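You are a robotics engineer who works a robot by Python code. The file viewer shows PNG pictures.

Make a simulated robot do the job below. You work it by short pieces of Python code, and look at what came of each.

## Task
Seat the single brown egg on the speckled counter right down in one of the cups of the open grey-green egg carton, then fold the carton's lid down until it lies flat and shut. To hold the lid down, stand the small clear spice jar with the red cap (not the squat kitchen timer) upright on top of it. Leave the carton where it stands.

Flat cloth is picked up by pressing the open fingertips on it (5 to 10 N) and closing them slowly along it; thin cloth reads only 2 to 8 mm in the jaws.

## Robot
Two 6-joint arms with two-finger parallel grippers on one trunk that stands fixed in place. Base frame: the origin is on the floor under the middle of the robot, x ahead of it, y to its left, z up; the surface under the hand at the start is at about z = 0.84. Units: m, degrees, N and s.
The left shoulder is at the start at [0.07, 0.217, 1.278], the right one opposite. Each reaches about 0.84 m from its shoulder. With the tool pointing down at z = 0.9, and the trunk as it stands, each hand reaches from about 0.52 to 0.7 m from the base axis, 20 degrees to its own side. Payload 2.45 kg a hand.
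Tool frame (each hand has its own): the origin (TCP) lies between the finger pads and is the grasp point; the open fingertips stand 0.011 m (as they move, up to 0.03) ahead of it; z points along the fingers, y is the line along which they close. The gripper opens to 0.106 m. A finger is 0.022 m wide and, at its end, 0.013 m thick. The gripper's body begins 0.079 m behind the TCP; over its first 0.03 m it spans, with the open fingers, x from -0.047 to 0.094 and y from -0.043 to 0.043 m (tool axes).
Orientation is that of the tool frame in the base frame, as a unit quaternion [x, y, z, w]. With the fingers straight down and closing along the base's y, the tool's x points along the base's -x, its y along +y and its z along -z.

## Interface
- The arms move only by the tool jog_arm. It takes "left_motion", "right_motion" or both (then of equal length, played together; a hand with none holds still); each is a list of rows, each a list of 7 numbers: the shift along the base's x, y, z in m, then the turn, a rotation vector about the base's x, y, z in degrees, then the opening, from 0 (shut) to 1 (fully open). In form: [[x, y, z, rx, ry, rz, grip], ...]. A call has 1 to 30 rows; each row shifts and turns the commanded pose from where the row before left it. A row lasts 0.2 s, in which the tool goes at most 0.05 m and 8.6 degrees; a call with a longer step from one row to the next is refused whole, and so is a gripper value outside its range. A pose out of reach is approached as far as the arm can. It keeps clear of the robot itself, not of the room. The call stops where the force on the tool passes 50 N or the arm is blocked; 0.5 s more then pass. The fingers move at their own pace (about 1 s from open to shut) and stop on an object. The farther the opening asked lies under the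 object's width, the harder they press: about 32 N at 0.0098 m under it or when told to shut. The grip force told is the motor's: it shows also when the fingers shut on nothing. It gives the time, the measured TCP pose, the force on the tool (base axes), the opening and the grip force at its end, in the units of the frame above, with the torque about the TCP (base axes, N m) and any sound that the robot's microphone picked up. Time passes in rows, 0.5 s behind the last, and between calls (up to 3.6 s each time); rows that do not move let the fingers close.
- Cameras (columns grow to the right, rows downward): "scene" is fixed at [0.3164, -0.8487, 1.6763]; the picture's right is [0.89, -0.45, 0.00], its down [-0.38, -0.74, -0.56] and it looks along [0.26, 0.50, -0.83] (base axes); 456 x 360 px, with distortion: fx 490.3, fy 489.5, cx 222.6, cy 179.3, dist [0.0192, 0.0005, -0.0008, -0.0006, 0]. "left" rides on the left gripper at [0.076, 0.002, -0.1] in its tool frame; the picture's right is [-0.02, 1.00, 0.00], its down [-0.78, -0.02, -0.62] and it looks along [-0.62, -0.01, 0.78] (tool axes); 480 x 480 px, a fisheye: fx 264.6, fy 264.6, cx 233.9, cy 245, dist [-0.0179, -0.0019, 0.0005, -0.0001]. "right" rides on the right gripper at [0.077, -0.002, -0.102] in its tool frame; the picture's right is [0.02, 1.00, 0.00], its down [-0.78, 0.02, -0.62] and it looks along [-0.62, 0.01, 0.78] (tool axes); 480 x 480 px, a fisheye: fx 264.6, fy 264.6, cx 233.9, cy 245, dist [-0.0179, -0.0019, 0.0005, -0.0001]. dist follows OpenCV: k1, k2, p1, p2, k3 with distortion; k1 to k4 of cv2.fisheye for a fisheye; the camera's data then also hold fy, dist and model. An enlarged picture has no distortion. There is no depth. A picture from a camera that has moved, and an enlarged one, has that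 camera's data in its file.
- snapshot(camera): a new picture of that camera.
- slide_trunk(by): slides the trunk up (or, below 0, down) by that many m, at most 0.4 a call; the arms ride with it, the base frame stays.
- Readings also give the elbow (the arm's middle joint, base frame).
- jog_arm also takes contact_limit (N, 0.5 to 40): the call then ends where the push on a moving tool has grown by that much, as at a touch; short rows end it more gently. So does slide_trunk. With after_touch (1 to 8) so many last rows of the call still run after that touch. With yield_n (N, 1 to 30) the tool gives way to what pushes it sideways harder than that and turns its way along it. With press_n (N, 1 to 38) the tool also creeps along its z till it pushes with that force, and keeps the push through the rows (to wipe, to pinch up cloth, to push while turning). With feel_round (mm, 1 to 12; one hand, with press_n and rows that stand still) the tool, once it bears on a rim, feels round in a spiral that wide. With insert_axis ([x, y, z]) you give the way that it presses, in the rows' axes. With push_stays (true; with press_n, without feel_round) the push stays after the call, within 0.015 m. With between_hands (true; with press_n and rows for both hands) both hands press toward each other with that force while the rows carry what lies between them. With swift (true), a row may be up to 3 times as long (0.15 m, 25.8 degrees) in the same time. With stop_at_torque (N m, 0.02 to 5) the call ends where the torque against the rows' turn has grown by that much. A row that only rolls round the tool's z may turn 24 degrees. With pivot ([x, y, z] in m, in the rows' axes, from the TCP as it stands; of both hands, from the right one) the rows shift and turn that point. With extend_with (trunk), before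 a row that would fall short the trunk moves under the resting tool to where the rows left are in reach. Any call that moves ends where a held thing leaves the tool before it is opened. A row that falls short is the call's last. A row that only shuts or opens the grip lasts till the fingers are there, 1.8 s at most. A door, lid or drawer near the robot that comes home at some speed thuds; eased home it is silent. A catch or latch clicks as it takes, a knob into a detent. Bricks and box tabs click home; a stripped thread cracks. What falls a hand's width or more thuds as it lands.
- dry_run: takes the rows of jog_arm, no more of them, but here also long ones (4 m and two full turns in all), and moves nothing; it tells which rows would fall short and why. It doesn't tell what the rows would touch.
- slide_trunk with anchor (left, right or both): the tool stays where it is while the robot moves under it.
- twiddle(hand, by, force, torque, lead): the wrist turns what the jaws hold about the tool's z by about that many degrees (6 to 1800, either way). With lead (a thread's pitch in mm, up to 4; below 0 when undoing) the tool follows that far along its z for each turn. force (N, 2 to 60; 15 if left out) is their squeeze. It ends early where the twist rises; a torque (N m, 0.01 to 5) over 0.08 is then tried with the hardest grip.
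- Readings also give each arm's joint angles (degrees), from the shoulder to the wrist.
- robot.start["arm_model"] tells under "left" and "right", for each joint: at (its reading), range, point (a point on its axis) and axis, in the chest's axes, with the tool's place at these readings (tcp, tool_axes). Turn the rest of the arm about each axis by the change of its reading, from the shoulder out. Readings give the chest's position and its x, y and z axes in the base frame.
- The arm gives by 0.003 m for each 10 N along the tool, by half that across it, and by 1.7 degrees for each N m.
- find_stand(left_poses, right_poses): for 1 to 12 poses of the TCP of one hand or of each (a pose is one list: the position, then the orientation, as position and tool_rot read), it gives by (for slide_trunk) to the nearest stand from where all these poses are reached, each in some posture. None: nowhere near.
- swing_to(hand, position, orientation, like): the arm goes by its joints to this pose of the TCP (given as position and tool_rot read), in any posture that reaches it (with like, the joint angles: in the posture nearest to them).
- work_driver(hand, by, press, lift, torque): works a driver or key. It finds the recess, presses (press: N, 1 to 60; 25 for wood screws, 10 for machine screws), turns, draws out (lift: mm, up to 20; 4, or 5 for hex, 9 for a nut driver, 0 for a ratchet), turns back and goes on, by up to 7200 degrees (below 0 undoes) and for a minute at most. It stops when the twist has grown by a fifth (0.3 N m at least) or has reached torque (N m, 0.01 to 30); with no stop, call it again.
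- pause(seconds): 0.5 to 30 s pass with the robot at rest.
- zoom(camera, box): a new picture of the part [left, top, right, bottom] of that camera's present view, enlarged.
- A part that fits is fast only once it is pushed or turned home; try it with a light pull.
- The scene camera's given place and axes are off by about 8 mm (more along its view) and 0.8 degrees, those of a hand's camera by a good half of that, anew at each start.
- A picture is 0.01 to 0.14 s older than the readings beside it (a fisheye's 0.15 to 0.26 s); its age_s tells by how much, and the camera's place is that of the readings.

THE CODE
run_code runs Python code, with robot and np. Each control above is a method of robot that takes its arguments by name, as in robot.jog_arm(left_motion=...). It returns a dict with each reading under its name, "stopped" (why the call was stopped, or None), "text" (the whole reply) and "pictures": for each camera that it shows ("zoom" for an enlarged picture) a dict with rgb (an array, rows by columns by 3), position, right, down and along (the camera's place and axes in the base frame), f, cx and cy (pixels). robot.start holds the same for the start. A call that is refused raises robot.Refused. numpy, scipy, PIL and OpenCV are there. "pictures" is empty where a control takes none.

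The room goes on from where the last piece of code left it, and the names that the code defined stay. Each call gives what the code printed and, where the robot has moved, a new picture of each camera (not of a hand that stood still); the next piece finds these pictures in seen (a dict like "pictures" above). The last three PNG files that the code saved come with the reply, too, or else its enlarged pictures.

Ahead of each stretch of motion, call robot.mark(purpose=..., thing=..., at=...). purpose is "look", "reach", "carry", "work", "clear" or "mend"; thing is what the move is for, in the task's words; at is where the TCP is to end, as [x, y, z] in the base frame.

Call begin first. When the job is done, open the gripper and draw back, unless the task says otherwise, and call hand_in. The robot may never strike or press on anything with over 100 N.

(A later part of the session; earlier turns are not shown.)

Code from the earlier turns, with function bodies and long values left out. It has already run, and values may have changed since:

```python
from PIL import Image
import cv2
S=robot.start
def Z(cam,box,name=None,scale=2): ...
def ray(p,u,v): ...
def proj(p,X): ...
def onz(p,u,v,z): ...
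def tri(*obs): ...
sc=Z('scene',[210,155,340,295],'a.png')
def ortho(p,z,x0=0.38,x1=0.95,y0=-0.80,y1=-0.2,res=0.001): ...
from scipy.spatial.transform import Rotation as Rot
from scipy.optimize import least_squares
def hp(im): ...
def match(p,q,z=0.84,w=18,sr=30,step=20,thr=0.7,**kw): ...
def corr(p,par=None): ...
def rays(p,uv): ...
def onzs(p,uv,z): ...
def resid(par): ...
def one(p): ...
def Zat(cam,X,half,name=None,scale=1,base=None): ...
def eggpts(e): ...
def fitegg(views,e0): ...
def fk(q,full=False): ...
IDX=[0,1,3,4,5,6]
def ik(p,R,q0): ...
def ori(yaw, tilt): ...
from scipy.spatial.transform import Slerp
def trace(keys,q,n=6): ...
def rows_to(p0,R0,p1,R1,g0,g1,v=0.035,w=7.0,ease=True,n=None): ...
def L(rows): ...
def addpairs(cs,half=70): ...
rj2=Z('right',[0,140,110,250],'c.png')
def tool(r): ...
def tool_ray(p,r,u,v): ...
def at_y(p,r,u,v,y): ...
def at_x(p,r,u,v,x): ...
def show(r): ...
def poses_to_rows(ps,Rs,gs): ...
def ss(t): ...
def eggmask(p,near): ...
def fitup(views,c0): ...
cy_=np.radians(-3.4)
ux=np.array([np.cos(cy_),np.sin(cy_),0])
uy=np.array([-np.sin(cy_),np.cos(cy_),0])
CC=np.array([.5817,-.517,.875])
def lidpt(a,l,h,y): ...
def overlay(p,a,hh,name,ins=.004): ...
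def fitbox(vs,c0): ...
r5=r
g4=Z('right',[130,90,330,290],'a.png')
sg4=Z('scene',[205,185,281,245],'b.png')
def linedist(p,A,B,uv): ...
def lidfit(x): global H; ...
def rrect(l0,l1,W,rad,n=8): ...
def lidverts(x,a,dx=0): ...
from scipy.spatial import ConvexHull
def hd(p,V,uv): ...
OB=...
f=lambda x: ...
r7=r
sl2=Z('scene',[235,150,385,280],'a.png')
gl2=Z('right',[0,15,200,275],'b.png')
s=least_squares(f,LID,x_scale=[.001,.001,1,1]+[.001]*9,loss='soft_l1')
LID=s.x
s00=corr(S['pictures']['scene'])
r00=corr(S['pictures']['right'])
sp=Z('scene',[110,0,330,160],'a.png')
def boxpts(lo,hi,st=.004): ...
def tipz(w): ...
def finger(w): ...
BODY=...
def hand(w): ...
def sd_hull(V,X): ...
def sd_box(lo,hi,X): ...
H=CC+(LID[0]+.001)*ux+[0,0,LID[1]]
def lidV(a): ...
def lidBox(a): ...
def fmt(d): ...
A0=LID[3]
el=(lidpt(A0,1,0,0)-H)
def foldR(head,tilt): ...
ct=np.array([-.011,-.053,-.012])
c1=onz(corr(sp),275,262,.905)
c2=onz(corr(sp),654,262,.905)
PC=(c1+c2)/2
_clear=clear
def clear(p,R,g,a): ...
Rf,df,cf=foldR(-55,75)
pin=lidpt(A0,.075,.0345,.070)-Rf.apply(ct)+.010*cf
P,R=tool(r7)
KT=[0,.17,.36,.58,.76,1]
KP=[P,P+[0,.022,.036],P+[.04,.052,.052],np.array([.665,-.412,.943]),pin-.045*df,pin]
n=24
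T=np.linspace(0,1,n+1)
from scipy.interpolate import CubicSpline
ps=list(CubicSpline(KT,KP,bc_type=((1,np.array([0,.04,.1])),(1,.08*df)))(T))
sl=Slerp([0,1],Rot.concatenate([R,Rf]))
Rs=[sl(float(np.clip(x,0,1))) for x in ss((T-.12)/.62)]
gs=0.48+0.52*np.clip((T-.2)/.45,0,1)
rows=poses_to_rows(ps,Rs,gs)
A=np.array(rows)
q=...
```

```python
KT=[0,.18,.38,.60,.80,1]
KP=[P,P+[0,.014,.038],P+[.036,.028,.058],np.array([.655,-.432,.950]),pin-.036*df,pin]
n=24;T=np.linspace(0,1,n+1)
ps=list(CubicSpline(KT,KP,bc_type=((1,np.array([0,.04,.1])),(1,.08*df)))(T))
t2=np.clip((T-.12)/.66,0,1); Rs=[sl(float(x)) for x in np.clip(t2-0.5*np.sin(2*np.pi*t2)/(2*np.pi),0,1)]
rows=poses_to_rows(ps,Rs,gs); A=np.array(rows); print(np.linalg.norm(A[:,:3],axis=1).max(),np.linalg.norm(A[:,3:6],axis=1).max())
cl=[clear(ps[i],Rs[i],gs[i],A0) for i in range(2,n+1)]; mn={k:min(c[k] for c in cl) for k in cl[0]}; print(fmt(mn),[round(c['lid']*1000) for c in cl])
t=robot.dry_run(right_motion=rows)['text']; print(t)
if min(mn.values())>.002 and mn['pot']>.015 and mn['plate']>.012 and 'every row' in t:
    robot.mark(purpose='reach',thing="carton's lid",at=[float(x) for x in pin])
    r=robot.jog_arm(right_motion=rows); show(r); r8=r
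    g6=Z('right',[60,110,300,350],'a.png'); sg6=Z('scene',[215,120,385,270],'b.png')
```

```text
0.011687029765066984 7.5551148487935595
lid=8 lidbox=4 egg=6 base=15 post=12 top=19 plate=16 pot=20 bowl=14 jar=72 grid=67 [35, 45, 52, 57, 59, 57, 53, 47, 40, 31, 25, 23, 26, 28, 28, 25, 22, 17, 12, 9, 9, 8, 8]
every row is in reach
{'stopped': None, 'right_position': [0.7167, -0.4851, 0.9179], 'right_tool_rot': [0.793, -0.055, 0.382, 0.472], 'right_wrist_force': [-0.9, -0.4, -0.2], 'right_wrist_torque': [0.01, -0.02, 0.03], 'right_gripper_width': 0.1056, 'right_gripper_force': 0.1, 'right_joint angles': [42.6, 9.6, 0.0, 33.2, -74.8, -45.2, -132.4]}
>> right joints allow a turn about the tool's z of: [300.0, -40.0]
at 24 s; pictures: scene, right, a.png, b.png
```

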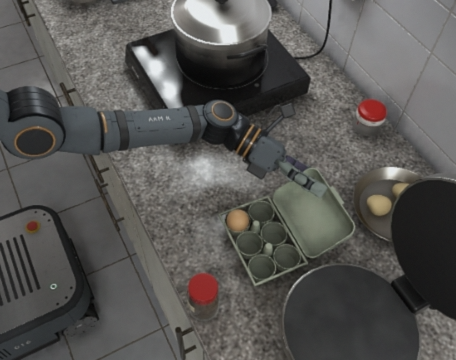

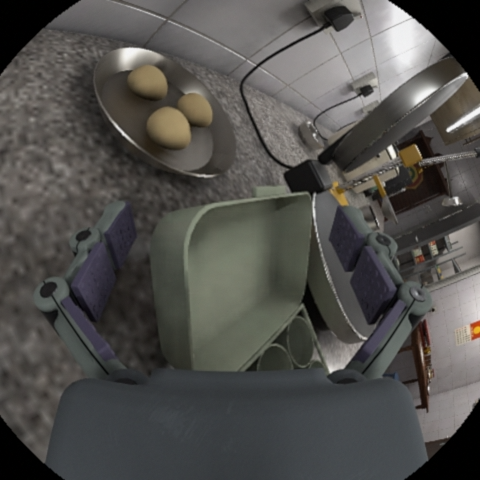

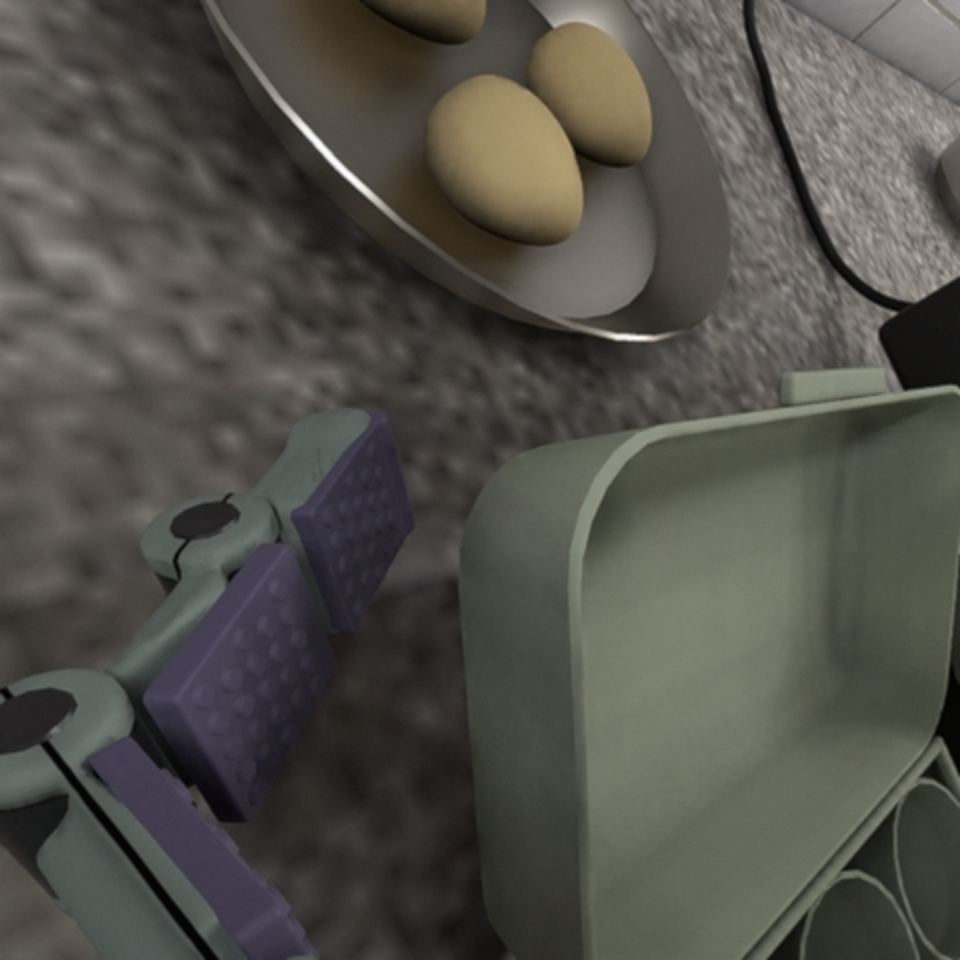

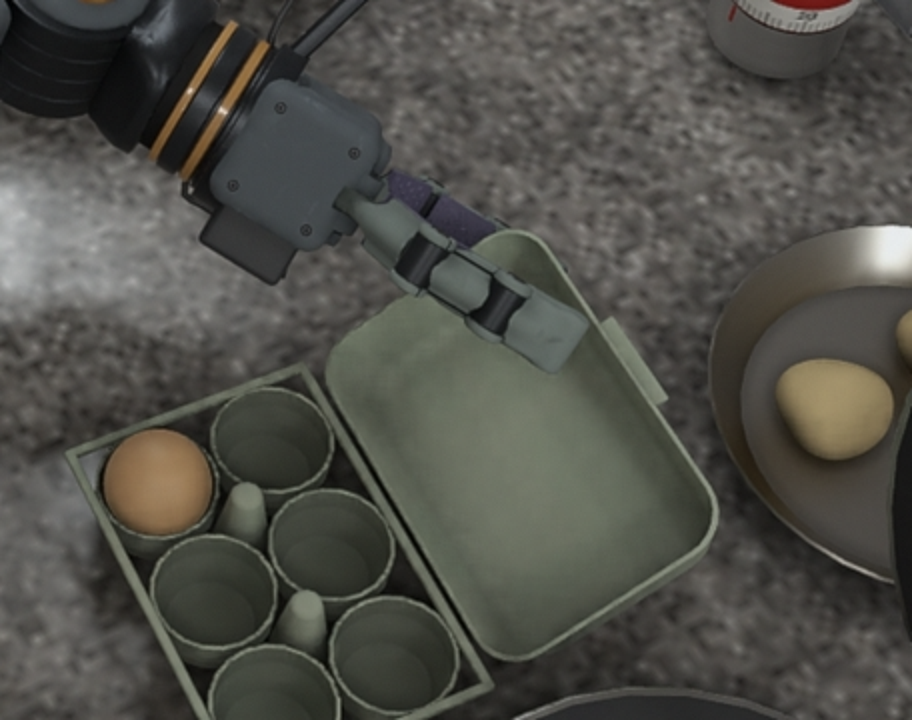

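```python
F=finger(.106); PUSH=F*[1,-1,1]; REST=np.vstack([F,BODY])
angs=np.r_[A0,A0-3,np.linspace(A0-8,20,20),15,11,8]
path=[pin,pin-.006*cf]
for a in angs:
    p=lidpt(a,.075,.0345,.070)-Rf.apply(ct); eh=lidpt(a,0,1,0)-H
    while sd_hull(lidV(a),p+Rf.apply(PUSH)).min()<-0.0002: p=p+.0003*eh
    path.append(p)
    fall=min(sd_hull(lidBox(b),p+Rf.apply(REST)).min() for b in np.linspace(0,a,12))
    X=p+Rf.apply(PUSH); k=sd_hull(lidV(a),X).argmin()
    print(round(a),p,'touch',PUSH[k],'rest',round(1000*sd_hull(lidBox(a),p+Rf.apply(REST)).min()),'if falls',round(fall*1000),fmt(clear(p,Rf,1,a)))
rows=poses_to_rows(path,[Rf]*len(path),[1]*len(path)); print(len(rows),robot.dry_run(right_motion=rows)['text'])
```

```text
150 [ 0.712  -0.4905  0.9254] touch [-0.005 -0.053 -0.009] rest 20 if falls -17 lid=0 lidbox=-4 egg=63 base=25 post=39 top=26 plate=32 pot=30 bowl=16 jar=122 grid=61
147 [ 0.7115 -0.4905  0.9297] touch [-0.009 -0.053 -0.011] rest 22 if falls -14 lid=0 lidbox=-4 egg=65 base=26 post=38 top=30 plate=32 pot=30 bowl=17 jar=121 grid=61
142 [ 0.7101 -0.4904  0.9368] touch [-0.009 -0.053 -0.011] rest 23 if falls -11 lid=0 lidbox=-4 egg=69 base=31 post=42 top=37 plate=37 pot=29 bowl=18 jar=120 grid=61
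135 [ 0.7075 -0.4902  0.9456] touch [-0.011 -0.053 -0.011] rest 27 if falls -11 lid=1 lidbox=-4 egg=73 base=40 post=46 top=46 plate=37 pot=29 bowl=21 jar=120 grid=61
129 [ 0.7038 -0.49    0.9541] touch [-0.011 -0.053 -0.011] rest 27 if falls -10 lid=1 lidbox=-4 egg=76 base=45 post=51 top=55 plate=46 pot=31 bowl=26 jar=120 grid=62
123 [ 0.6993 -0.4897  0.9621] touch [-0.011 -0.053 -0.011] rest 25 if falls -10 lid=1 lidbox=-4 egg=78 base=46 post=53 top=63 plate=50 pot=36 bowl=32 jar=121 grid=62
116 [ 0.6939 -0.4894  0.9696] touch [-0.011 -0.053 -0.011] rest 22 if falls -6 lid=1 lidbox=-4 egg=80 base=47 post=56 top=70 plate=58 pot=40 bowl=39 jar=121 grid=62
110 [ 0.6877 -0.4891  0.9764] touch [-0.011 -0.053 -0.011] rest 24 if falls -3 lid=1 lidbox=-4 egg=81 base=50 post=62 top=77 plate=61 pot=40 bowl=45 jar=120 grid=63
103 [ 0.6807 -0.4886  0.9825] touch [-0.011 -0.053 -0.011] rest 25 if falls -1 lid=1 lidbox=-4 egg=82 base=52 post=68 top=83 plate=67 pot=46 bowl=52 jar=117 grid=63
97 [ 0.6732 -0.4882  0.9878] touch [-0.011 -0.053 -0.011] rest 23 if falls 3 lid=1 lidbox=-4 egg=83 base=55 post=66 top=88 plate=69 pot=50 bowl=58 jar=113 grid=64
90 [ 0.6651 -0.4877  0.9921] touch [-0.011 -0.053 -0.011] rest 21 if falls 5 lid=1 lidbox=-4 egg=83 base=59 post=66 top=93 plate=73 pot=54 bowl=64 jar=108 grid=65
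84 [ 0.6565 -0.4872  0.9956] touch [-0.011 -0.053 -0.011] rest 21 if falls 8 lid=1 lidbox=-3 egg=84 base=62 post=63 top=96 plate=76 pot=61 bowl=72 jar=102 grid=68
78 [ 0.6477 -0.4867  0.9981] touch [-0.011 -0.053 -0.011] rest 20 if falls 11 lid=1 lidbox=-3 egg=84 base=64 post=61 top=98 plate=79 pot=63 bowl=81 jar=99 grid=71
71 [ 0.6386 -0.4861  0.9995] touch [-0.011 -0.053 -0.011] rest 20 if falls 12 lid=1 lidbox=-3 egg=84 base=66 post=57 top=100 plate=78 pot=71 bowl=90 jar=96 grid=75
65 [ 0.6294 -0.4856  1.    ] touch [-0.011 -0.053 -0.011] rest 22 if falls 13 lid=0 lidbox=-3 egg=85 base=66 post=53 top=100 plate=78 pot=73 bowl=99 jar=96 grid=81
58 [ 0.6202 -0.485   0.9994] touch [-0.011 -0.053 -0.011] rest 22 if falls 17 lid=0 lidbox=-3 egg=82 base=66 post=53 top=100 plate=77 pot=81 bowl=108 jar=97 grid=90
52 [ 0.6111 -0.4845  0.9978] touch [-0.011 -0.053 -0.011] rest 26 if falls 21 lid=0 lidbox=-3 egg=75 base=64 post=50 top=98 plate=77 pot=84 bowl=117 jar=97 grid=99
46 [ 0.6023 -0.484   0.9952] touch [-0.011 -0.067 -0.001] rest 27 if falls 22 lid=0 lidbox=-3 egg=68 base=62 post=48 top=96 plate=76 pot=92 bowl=126 jar=94 grid=108
39 [ 0.5947 -0.4835  0.9927] touch [-0.011 -0.067  0.001] rest 27 if falls 22 lid=-0 lidbox=-2 egg=62 base=59 post=45 top=93 plate=73 pot=92 bowl=133 jar=94 grid=115
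33 [ 0.5877 -0.4831  0.9901] touch [-0.011 -0.067  0.001] rest 29 if falls 24 lid=-0 lidbox=-2 egg=56 base=57 post=43 top=91 plate=71 pot=97 bowl=141 jar=90 grid=122
26 [ 0.5808 -0.4827  0.9868] touch [-0.011 -0.067  0.001] rest 29 if falls 27 lid=-0 lidbox=-1 egg=50 base=53 post=39 top=87 plate=67 pot=97 bowl=147 jar=86 grid=129
20 [ 0.5742 -0.4823  0.9831] touch [-0.011 -0.067  0.011] rest 29 if falls 27 lid=-0 lidbox=-1 egg=43 base=50 post=36 top=84 plate=64 pot=96 bowl=154 jar=81 grid=135
15 [ 0.5692 -0.482   0.98  ] touch [-0.011 -0.067  0.011] rest 29 if falls 27 lid=-0 lidbox=-1 egg=38 base=46 post=32 top=80 plate=63 pot=96 bowl=159 jar=78 grid=135
11 [ 0.5653 -0.4818  0.9771] touch [-0.011 -0.067  0.011] rest 29 if falls 28 lid=-0 lidbox=-1 egg=33 base=44 post=30 top=78 plate=67 pot=99 bowl=163 jar=74 grid=135
8 [ 0.5625 -0.4816  0.9748] touch [-0.011 -0.067  0.011] rest 29 if falls 28 lid=-0 lidbox=-1 egg=29 base=41 post=28 top=75 plate=66 pot=102 bowl=166 jar=72 grid=136
26 every row is in reach
at 24 s; pictures: scene
```

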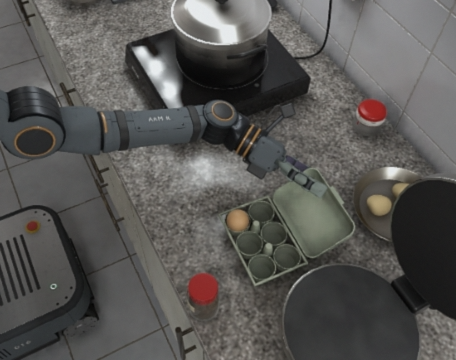

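```python
robot.mark(purpose='work',thing="carton's lid",at=[float(x) for x in path[-1]])
FR=rows
r=robot.jog_arm(right_motion=FR[:11]); show(r); r9=r
sg7=Z('scene',[210,155,340,295],'b.png')
```

```text
{'stopped': None, 'right_position': [0.6731, -0.4885, 0.9878], 'right_tool_rot': [0.793, -0.055, 0.382, 0.472], 'right_wrist_force': [1.3, 0.3, -1.5], 'right_wrist_torque': [0.01, -0.02, 0.0], 'right_gripper_width': 0.1056, 'right_gripper_force': 0.2, 'right_joint angles': [27.1, 13.4, 0.0, 70.0, -53.5, -54.9, -157.7]}
>> right joints allow a turn about the tool's z of: [330.0, -10.0]
at 28 s; pictures: scene, right, b.png
```

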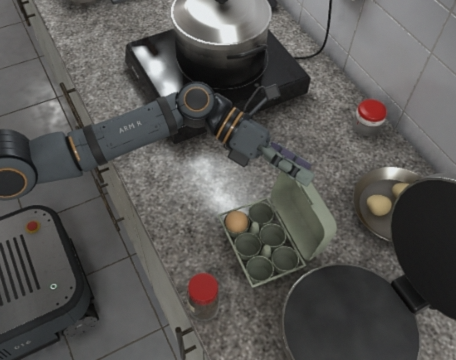

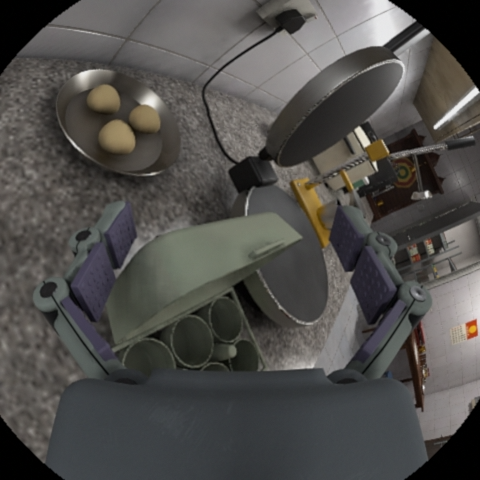

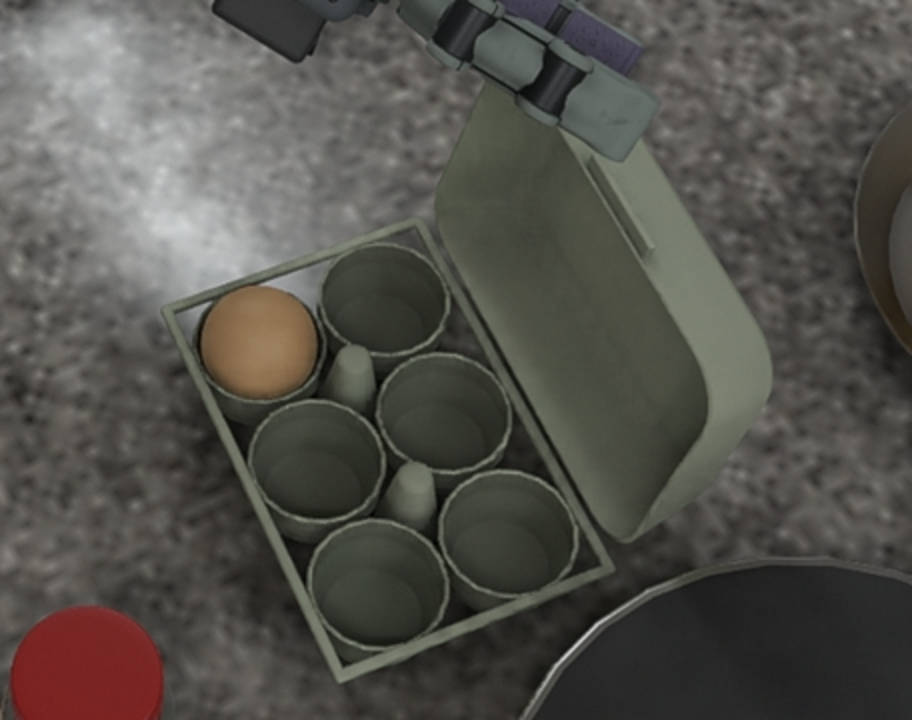

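```python
def carton(p,cs):
    X=np.array([onz(corr(p),*c,.875) for c in cs]); v=(X[1]-X[0])+(X[2]-X[3]); return X.mean(0),np.degrees(np.arctan2(-v[0],v[1]))
C0=carton(sc,[(352,672),(163,305),(415,209),(622,553)]); C1=carton(sg7,[(340,683),(162,311),(418,218),(614,569)]); print(C0,C1)
CC=CC+C1[0]-C0[0]-.001*ux; cy_+=np.radians(C1[1]-C0[1]); ux=np.array([np.cos(cy_),np.sin(cy_),0]); uy=np.array([-np.sin(cy_),np.cos(cy_),0]); H=CC+(LID[0]+.001)*ux+[0,0,LID[1]]
angs=np.r_[93,np.linspace(87,20,12),15,11,8]
path2=[path[11]];R2=[Rf];q=r9['right_joint angles']
for i,a in enumerate(angs):
    Ri=Rot.from_euler('z',-15*min(1,(i+1)/7),degrees=True)*Rf
    p=lidpt(a,.075,.0345,.070)-Ri.apply(ct); eh=lidpt(a,0,1,0)-H
    while sd_hull(lidV(a),p+Ri.apply(PUSH)).min()<-0.0002: p=p+.0003*eh
    path2.append(p);R2.append(Ri);q,e=ik(p,Ri,q)
    fall=min(sd_hull(lidBox(b),p+Ri.apply(REST)).min() for b in np.linspace(0,a,12))
    print(round(a),p,q[IDX].round(),'if falls',round(fall*1000),fmt(clear(p,Ri,1,a)))
rows=poses_to_rows(path2,R2,[1]*len(path2)); print(len(rows),robot.dry_run(right_motion=rows)['text'])
```

```text
(array([ 0.5819, -0.5171,  0.875 ]), np.float64(-3.0644338557168886)) (array([ 0.5785, -0.52  ,  0.875 ]), np.float64(-4.68325944277432))
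93 [ 0.6644 -0.493   0.9905] [  27.   13.   70.  -55.  -57. -157.] if falls 4 lid=1 lidbox=-4 egg=81 base=57 post=65 top=91 plate=71 pot=53 bowl=63 jar=107 grid=62
87 [ 0.6552 -0.4919  0.9941] [  27.   13.   71.  -55.  -59. -157.] if falls 8 lid=1 lidbox=-3 egg=84 base=61 post=63 top=95 plate=75 pot=51 bowl=71 jar=104 grid=67
81 [ 0.6457 -0.4907  0.9969] [  26.   12.   73.  -56.  -62. -156.] if falls 13 lid=1 lidbox=-3 egg=86 base=63 post=61 top=97 plate=74 pot=52 bowl=79 jar=102 grid=72
75 [ 0.6359 -0.4895  0.9989] [  25.   12.   74.  -57.  -65. -156.] if falls 17 lid=0 lidbox=-3 egg=87 base=65 post=59 top=99 plate=76 pot=54 bowl=88 jar=100 grid=79
69 [ 0.626  -0.4881  0.9998] [  25.   11.   76.  -58.  -67. -156.] if falls 20 lid=0 lidbox=-3 egg=89 base=66 post=55 top=100 plate=73 pot=57 bowl=97 jar=105 grid=90
63 [ 0.616  -0.4868  0.9999] [  24.   11.   77.  -59.  -70. -155.] if falls 22 lid=0 lidbox=-2 egg=86 base=66 post=53 top=100 plate=73 pot=55 bowl=106 jar=101 grid=101
57 [ 0.6061 -0.4853  0.999 ] [  23.   10.   78.  -60.  -72. -155.] if falls 25 lid=0 lidbox=-2 egg=80 base=65 post=51 top=99 plate=72 pot=58 bowl=116 jar=101 grid=112
50 [ 0.5975 -0.4846  0.9972] [  21.   11.   80.  -60.  -72. -155.] if falls 26 lid=0 lidbox=-2 egg=73 base=64 post=50 top=98 plate=70 pot=66 bowl=124 jar=96 grid=121
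44 [ 0.5899 -0.4839  0.9952] [  20.   11.   82.  -60.  -73. -155.] if falls 27 lid=-0 lidbox=-2 egg=66 base=62 post=48 top=96 plate=68 pot=69 bowl=132 jar=91 grid=127
38 [ 0.5829 -0.4833  0.9931] [  18.   11.   83.  -59.  -73. -155.] if falls 30 lid=0 lidbox=-1 egg=59 base=60 post=46 top=94 plate=66 pot=76 bowl=139 jar=89 grid=128
32 [ 0.5761 -0.4827  0.9904] [  17.   11.   85.  -59.  -73. -155.] if falls 30 lid=0 lidbox=-0 egg=53 base=57 post=43 top=91 plate=63 pot=78 bowl=146 jar=86 grid=128
26 [ 0.5695 -0.4821  0.9873] [  16.   11.   86.  -59.  -74. -155.] if falls 30 lid=-0 lidbox=-1 egg=46 base=54 post=40 top=88 plate=61 pot=85 bowl=152 jar=83 grid=129
20 [ 0.5632 -0.4816  0.984 ] [  14.   11.   87.  -59.  -74. -155.] if falls 31 lid=-0 lidbox=-1 egg=40 base=50 post=36 top=84 plate=61 pot=90 bowl=158 jar=79 grid=129
15 [ 0.5581 -0.4811  0.9806] [  13.   12.   88.  -59.  -74. -154.] if falls 32 lid=-0 lidbox=-1 egg=34 base=47 post=33 top=81 plate=57 pot=91 bowl=164 jar=76 grid=130
11 [ 0.5542 -0.4808  0.9777] [  12.   12.   89.  -59.  -74. -154.] if falls 32 lid=-0 lidbox=-1 egg=29 base=44 post=30 top=78 plate=55 pot=95 bowl=162 jar=73 grid=130
8 [ 0.5512 -0.4805  0.9751] [  12.   12.   89.  -59.  -74. -154.] if falls 32 lid=-0 lidbox=-1 egg=26 base=42 post=28 top=76 plate=52 pot=98 bowl=165 jar=71 grid=130
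16 every row is in reach
at 28 s; pictures: scene
```

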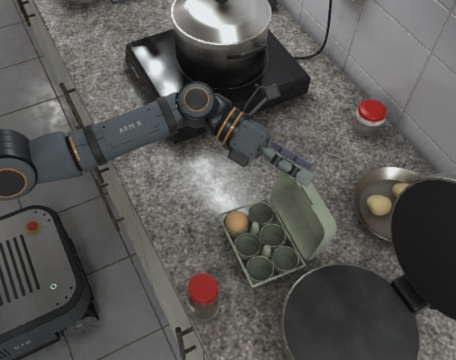

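```python
robot.mark(purpose='work',thing="carton's lid",at=[float(x) for x in path2[-1]])
r=robot.jog_arm(right_motion=rows); show(r); r10=r
sg8=Z('scene',[210,155,340,295],'b.png'); g8=Z('right',[20,130,280,390],'a.png')
```

```text
{'stopped': None, 'right_position': [0.5516, -0.4819, 0.976], 'right_tool_rot': [0.78, -0.16, 0.316, 0.517], 'right_wrist_force': [-1.0, 0.0, 0.1], 'right_wrist_torque': [0.01, 0.01, 0.0], 'right_gripper_width': 0.1056, 'right_gripper_force': 0.2, 'right_joint angles': [11.3, 12.1, 0.0, 90.5, -58.0, -74.5, -154.0]}
>> right joints allow a turn about the tool's z of: [320.0, -10.0]
>> heard: click
at 31 s; pictures: scene, right, b.png, a.png
```

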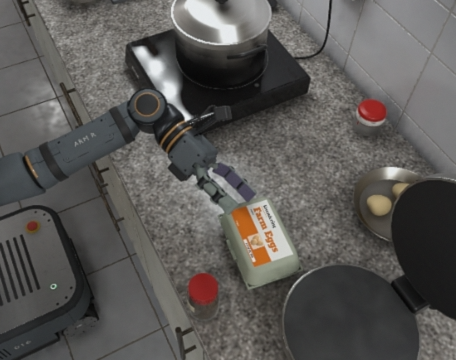

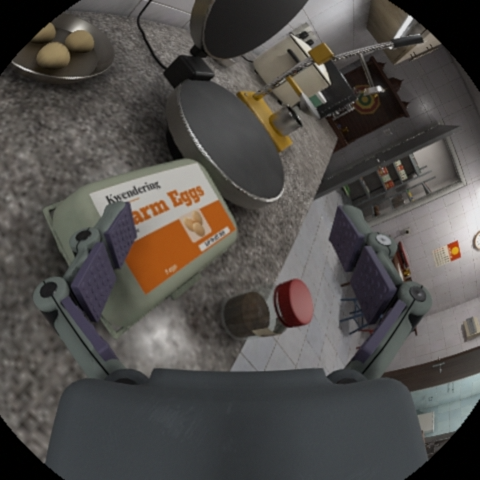

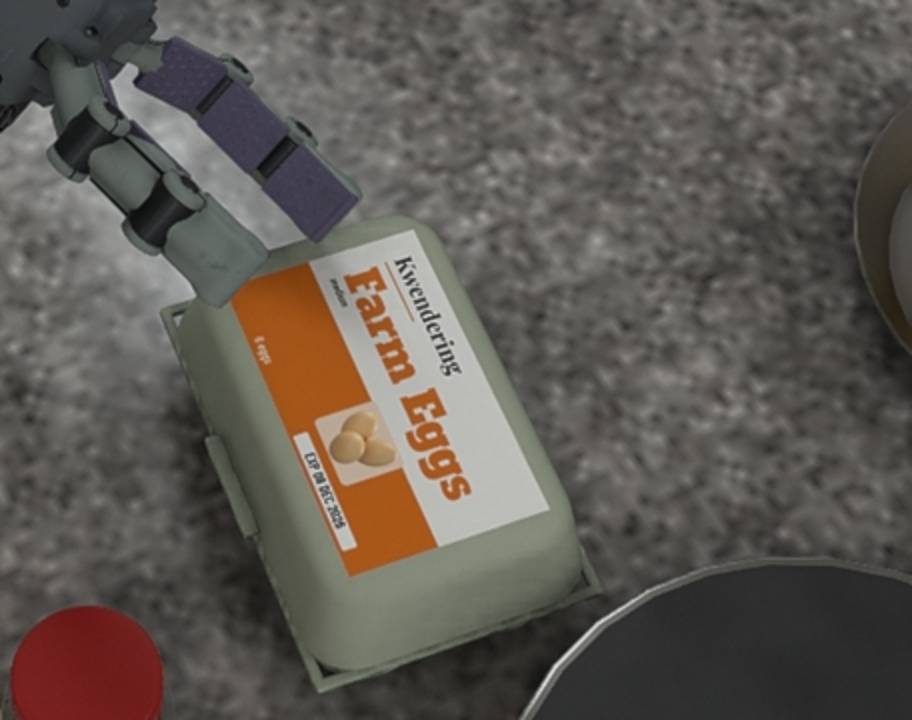

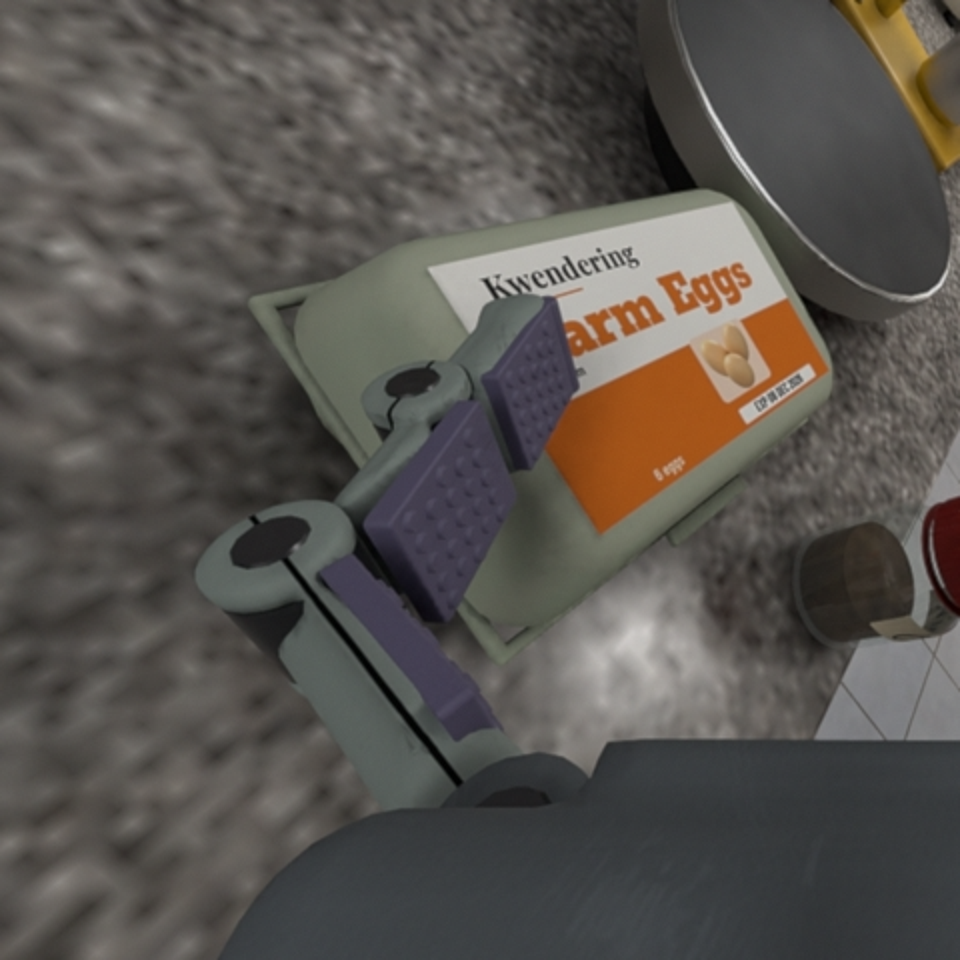

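```python
LB=[]
for a,b in (((414,230),(428,268)),((550,510),(733,202)),((349,576),(829,370))):
    X,e=tri((corr(sg8),*a),(corr(g8),*b)); LB.append(X); print(X,e)
print('6 eggs',tri((corr(sg8),262,350),(corr(g8),670,468)))
C2=carton(sg8,[(318,693),(160,309),(418,223),(603,592)]); print(C2, (LB[0]+LB[2])/2)
gj2=Z('right',[215,255,325,365],'a.png'); sj2=Z('scene',[165,262,245,330])
J=np.array([.4366,-.5733])
def jar_ov(p,name,J,z0=0):
    im=np.array(Image.fromarray(p['rgb']).resize((p['rgb'].shape[1]*2,p['rgb'].shape[0]*2),Image.BICUBIC)); th=np.linspace(0,2*np.pi,60)
    for z,rr,col in ((.931,.0235,(255,255,0)),(.915,.0235,(255,255,0)),(.895,.027,(0,255,0)),(.843,.027,(0,255,255))):
        cv2.polylines(im,[proj(corr(p),np.c_[J[0]+rr*np.cos(th),J[1]+rr*np.sin(th),th*0+z+z0]).round().astype(np.int32)],True,col,1)
    Image.fromarray(im).save(name)
jar_ov(gj2,'a.png',J);jar_ov(sj2,'b.png',J);jar_ov(rj2,'c.png',J)
```

```text
[ 0.6168 -0.4699  0.9128] [0.0008505950465747242, 0.0008505950465750153]
[ 0.6015 -0.5848  0.913 ] [0.0006541393253145941, 0.0006541393253143324]
[ 0.5308 -0.5747  0.9131] [0.00042359300368791336, 0.00042359300368789406]
6 eggs (array([ 0.5456, -0.4881,  0.9134]), [0.0004558612832729059, 0.00045586128327299106])
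(array([ 0.5741, -0.5215,  0.875 ]), np.float64(-7.316525506326425)) [ 0.5738 -0.5223  0.913 ]
at 31 s; pictures: a.png, b.png, c.png
```

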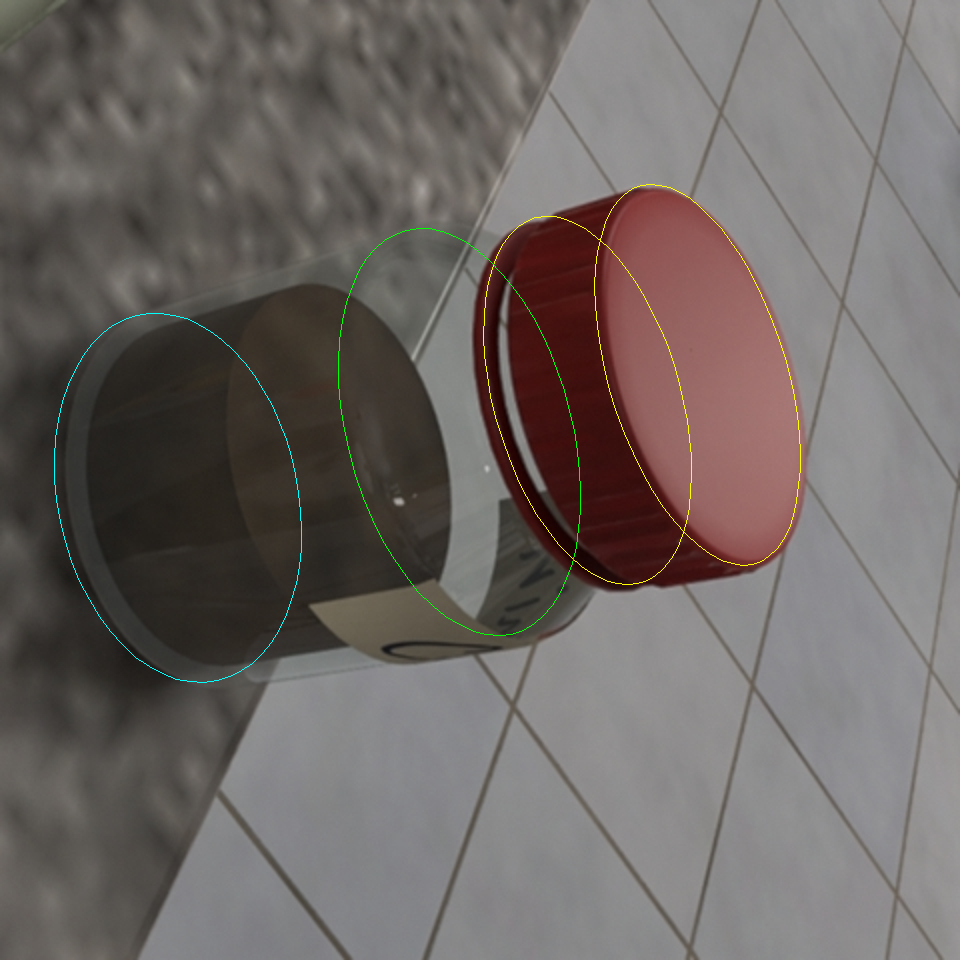

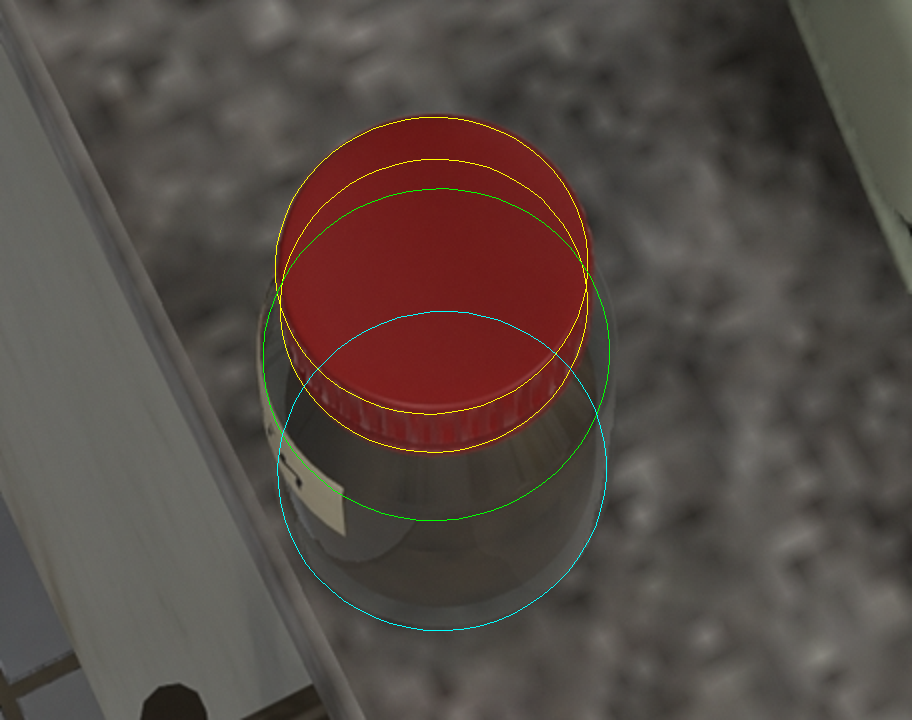

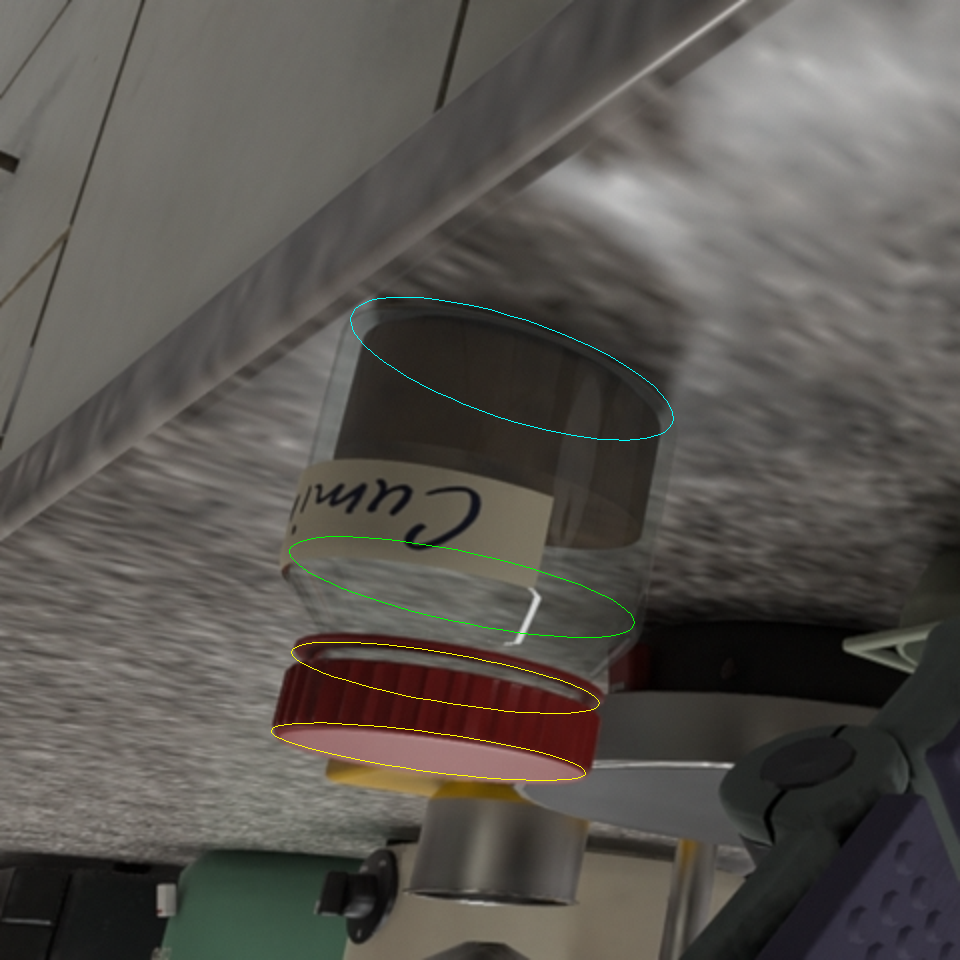

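```python
CC=np.array([.5739,-.5214,.875]); cy_=np.radians(-7.5); ux=np.array([np.cos(cy_),np.sin(cy_),0]); uy=np.array([-np.sin(cy_),np.cos(cy_),0]); H=CC+(LID[0]+.001)*ux+[0,0,LID[1]]
J=np.array([.437,-.573])
Rj=ori(110,-55); zj=Rj.apply([0,0,1]); pj=np.r_[J,.882]-.010*zj
P,R=tool(r10)
KT=[0,.2,.5,.72,1]; KP=[P,P+[-.025,.002,.012],np.array([.445,-.490,.966]),pj-.068*zj+[.004,0,.004],pj]
n=20;T=np.linspace(0,1,n+1)
ps=list(CubicSpline(KT,KP,bc_type=((1,np.array([-.04,0,.08])),(1,.08*zj)))(T))
sl=Slerp([0,1],Rot.concatenate([R,Rj])); t2=np.clip((T-.05)/.6,0,1); Rs=[sl(float(x)) for x in np.clip(t2-0.4*np.sin(2*np.pi*t2)/(2*np.pi),0,1)]
gs=1-.15*np.clip((T-.3)/.25,0,1)
rows=poses_to_rows(ps,Rs,gs); A=np.array(rows); print(np.linalg.norm(A[:,:3],axis=1).max(),np.linalg.norm(A[:,3:6],axis=1).max())
CB=np.array([CC+a*ux+b*uy+[0,0,c] for a in(-.06,.054) for b in(-.079,.079) for c in(-.04,.004)]+[CC+a*ux+b*uy+[0,0,.038] for a in(-.046,.046) for b in(-.072,.072)])
cl=[]
for i in range(n+1):
    X=ps[i]+Rs[i].apply(hand(gs[i]*.106)); cl.append([sd_hull(CB,X).min(),np.maximum(np.linalg.norm(X[:,:2]-J,axis=1)-.028,X[:,2]-.932).min(),X[:,2].min()-.842])
cl=np.array(cl); print((cl.T*1000).round())
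t=robot.dry_run(right_motion=rows)['text']; print(t)
if cl.min()>.006 and 'every row' in t:
    robot.mark(purpose='reach',thing='spice jar with the red cap',at=[float(x) for x in pj])
    r=robot.jog_arm(right_motion=rows); show(r); r11=r
    g9=Z('right',[110,100,360,350],'a.png'); sg9=Z('scene',[130,200,320,350],'b.png')
```

```text
0.015556985457057554 5.827330686783556
[[  6.  10.  15.  20.  24.  27.  29.  31.  31.  32.  40.  48.  51.  52.
   50.  46.  39.  31.  23.  17.  13.]
 [ 71.  75.  77.  77.  76.  71.  65.  56.  45.  35.  33.  31.  33.  35.
   33.  29.  24.  19.  17.  17.  17.]
 [ 77.  81.  86.  91.  95.  98. 100. 102. 102. 101.  98.  94.  89.  83.
   74.  65.  55.  46.  38.  31.  27.]]
every row is in reach
at 31 s; pictures: scene
```

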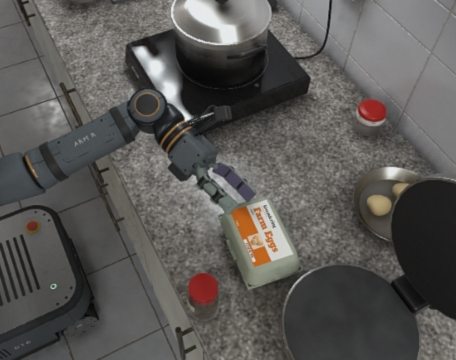

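```python
robot.mark(purpose='reach',thing='spice jar with the red cap',at=[float(x) for x in pj])
r=robot.jog_arm(right_motion=rows); show(r); r11=r
g9=Z('right',[110,100,360,350],'a.png'); sg9=Z('scene',[130,200,320,350],'b.png')
```

```text
{'stopped': None, 'right_position': [0.4333, -0.5647, 0.8885], 'right_tool_rot': [0.725, -0.507, 0.381, 0.267], 'right_wrist_force': [0.0, 0.8, -0.4], 'right_wrist_torque': [-0.01, 0.01, -0.02], 'right_gripper_width': 0.0896, 'right_gripper_force': 0.0, 'right_joint angles': [-12.9, 43.2, 0.0, 101.5, -13.7, -77.5, -93.2]}
>> right joints allow a turn about the tool's z of: [260.0, -70.0]
at 36 s; pictures: scene, right, a.png, b.png
```

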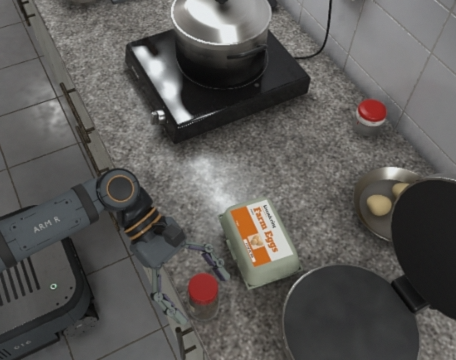

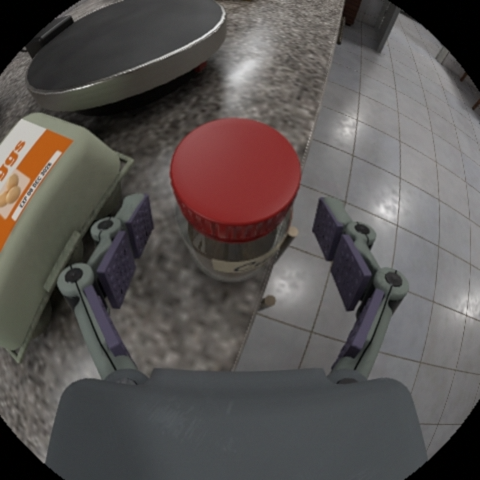

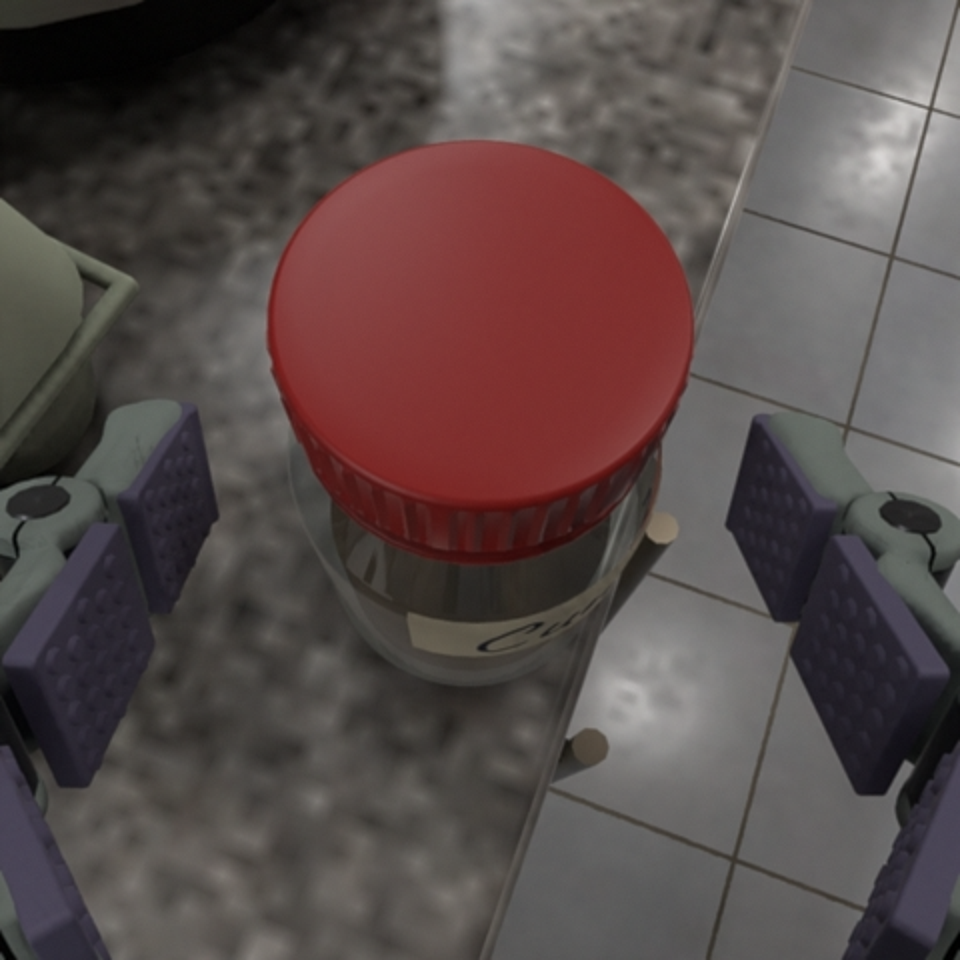

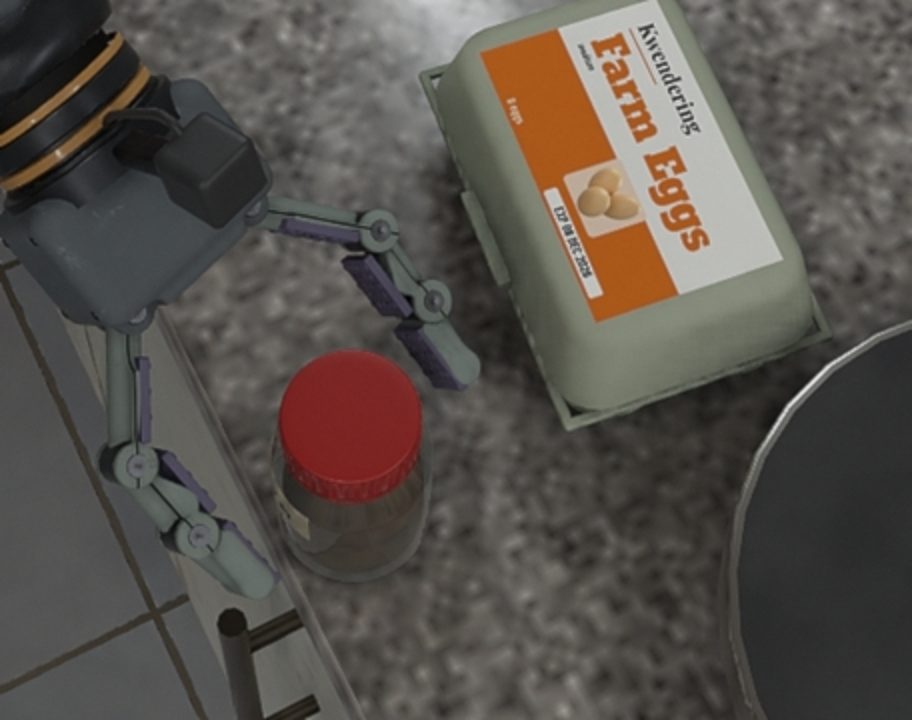

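```python
d=.002*zj; GJ=0.43
r=robot.jog_arm(right_motion=L([[*(d/2),0,0,0,.72],[*(d/2),0,0,0,.60],[0,0,0,0,0,0,.52],[0,0,0,0,0,0,GJ]])); show(r); r12=r
g10=Z('right',[110,100,360,350],'a.png'); sg10=Z('scene',[130,200,320,350],'b.png')
```

```text
{'stopped': None, 'right_position': [0.4348, -0.5658, 0.8871], 'right_tool_rot': [0.726, -0.507, 0.381, 0.267], 'right_wrist_force': [-0.4, -0.3, 0.3], 'right_wrist_torque': [-0.02, -0.01, 0.0], 'right_gripper_width': 0.0546, 'right_gripper_force': 24.9, 'right_joint angles': [-12.5, 42.9, 0.0, 100.9, -13.7, -77.2, -93.6]}
>> right joints allow a turn about the tool's z of: [260.0, -70.0]
at 38 s; pictures: scene, right, a.png, b.png
```

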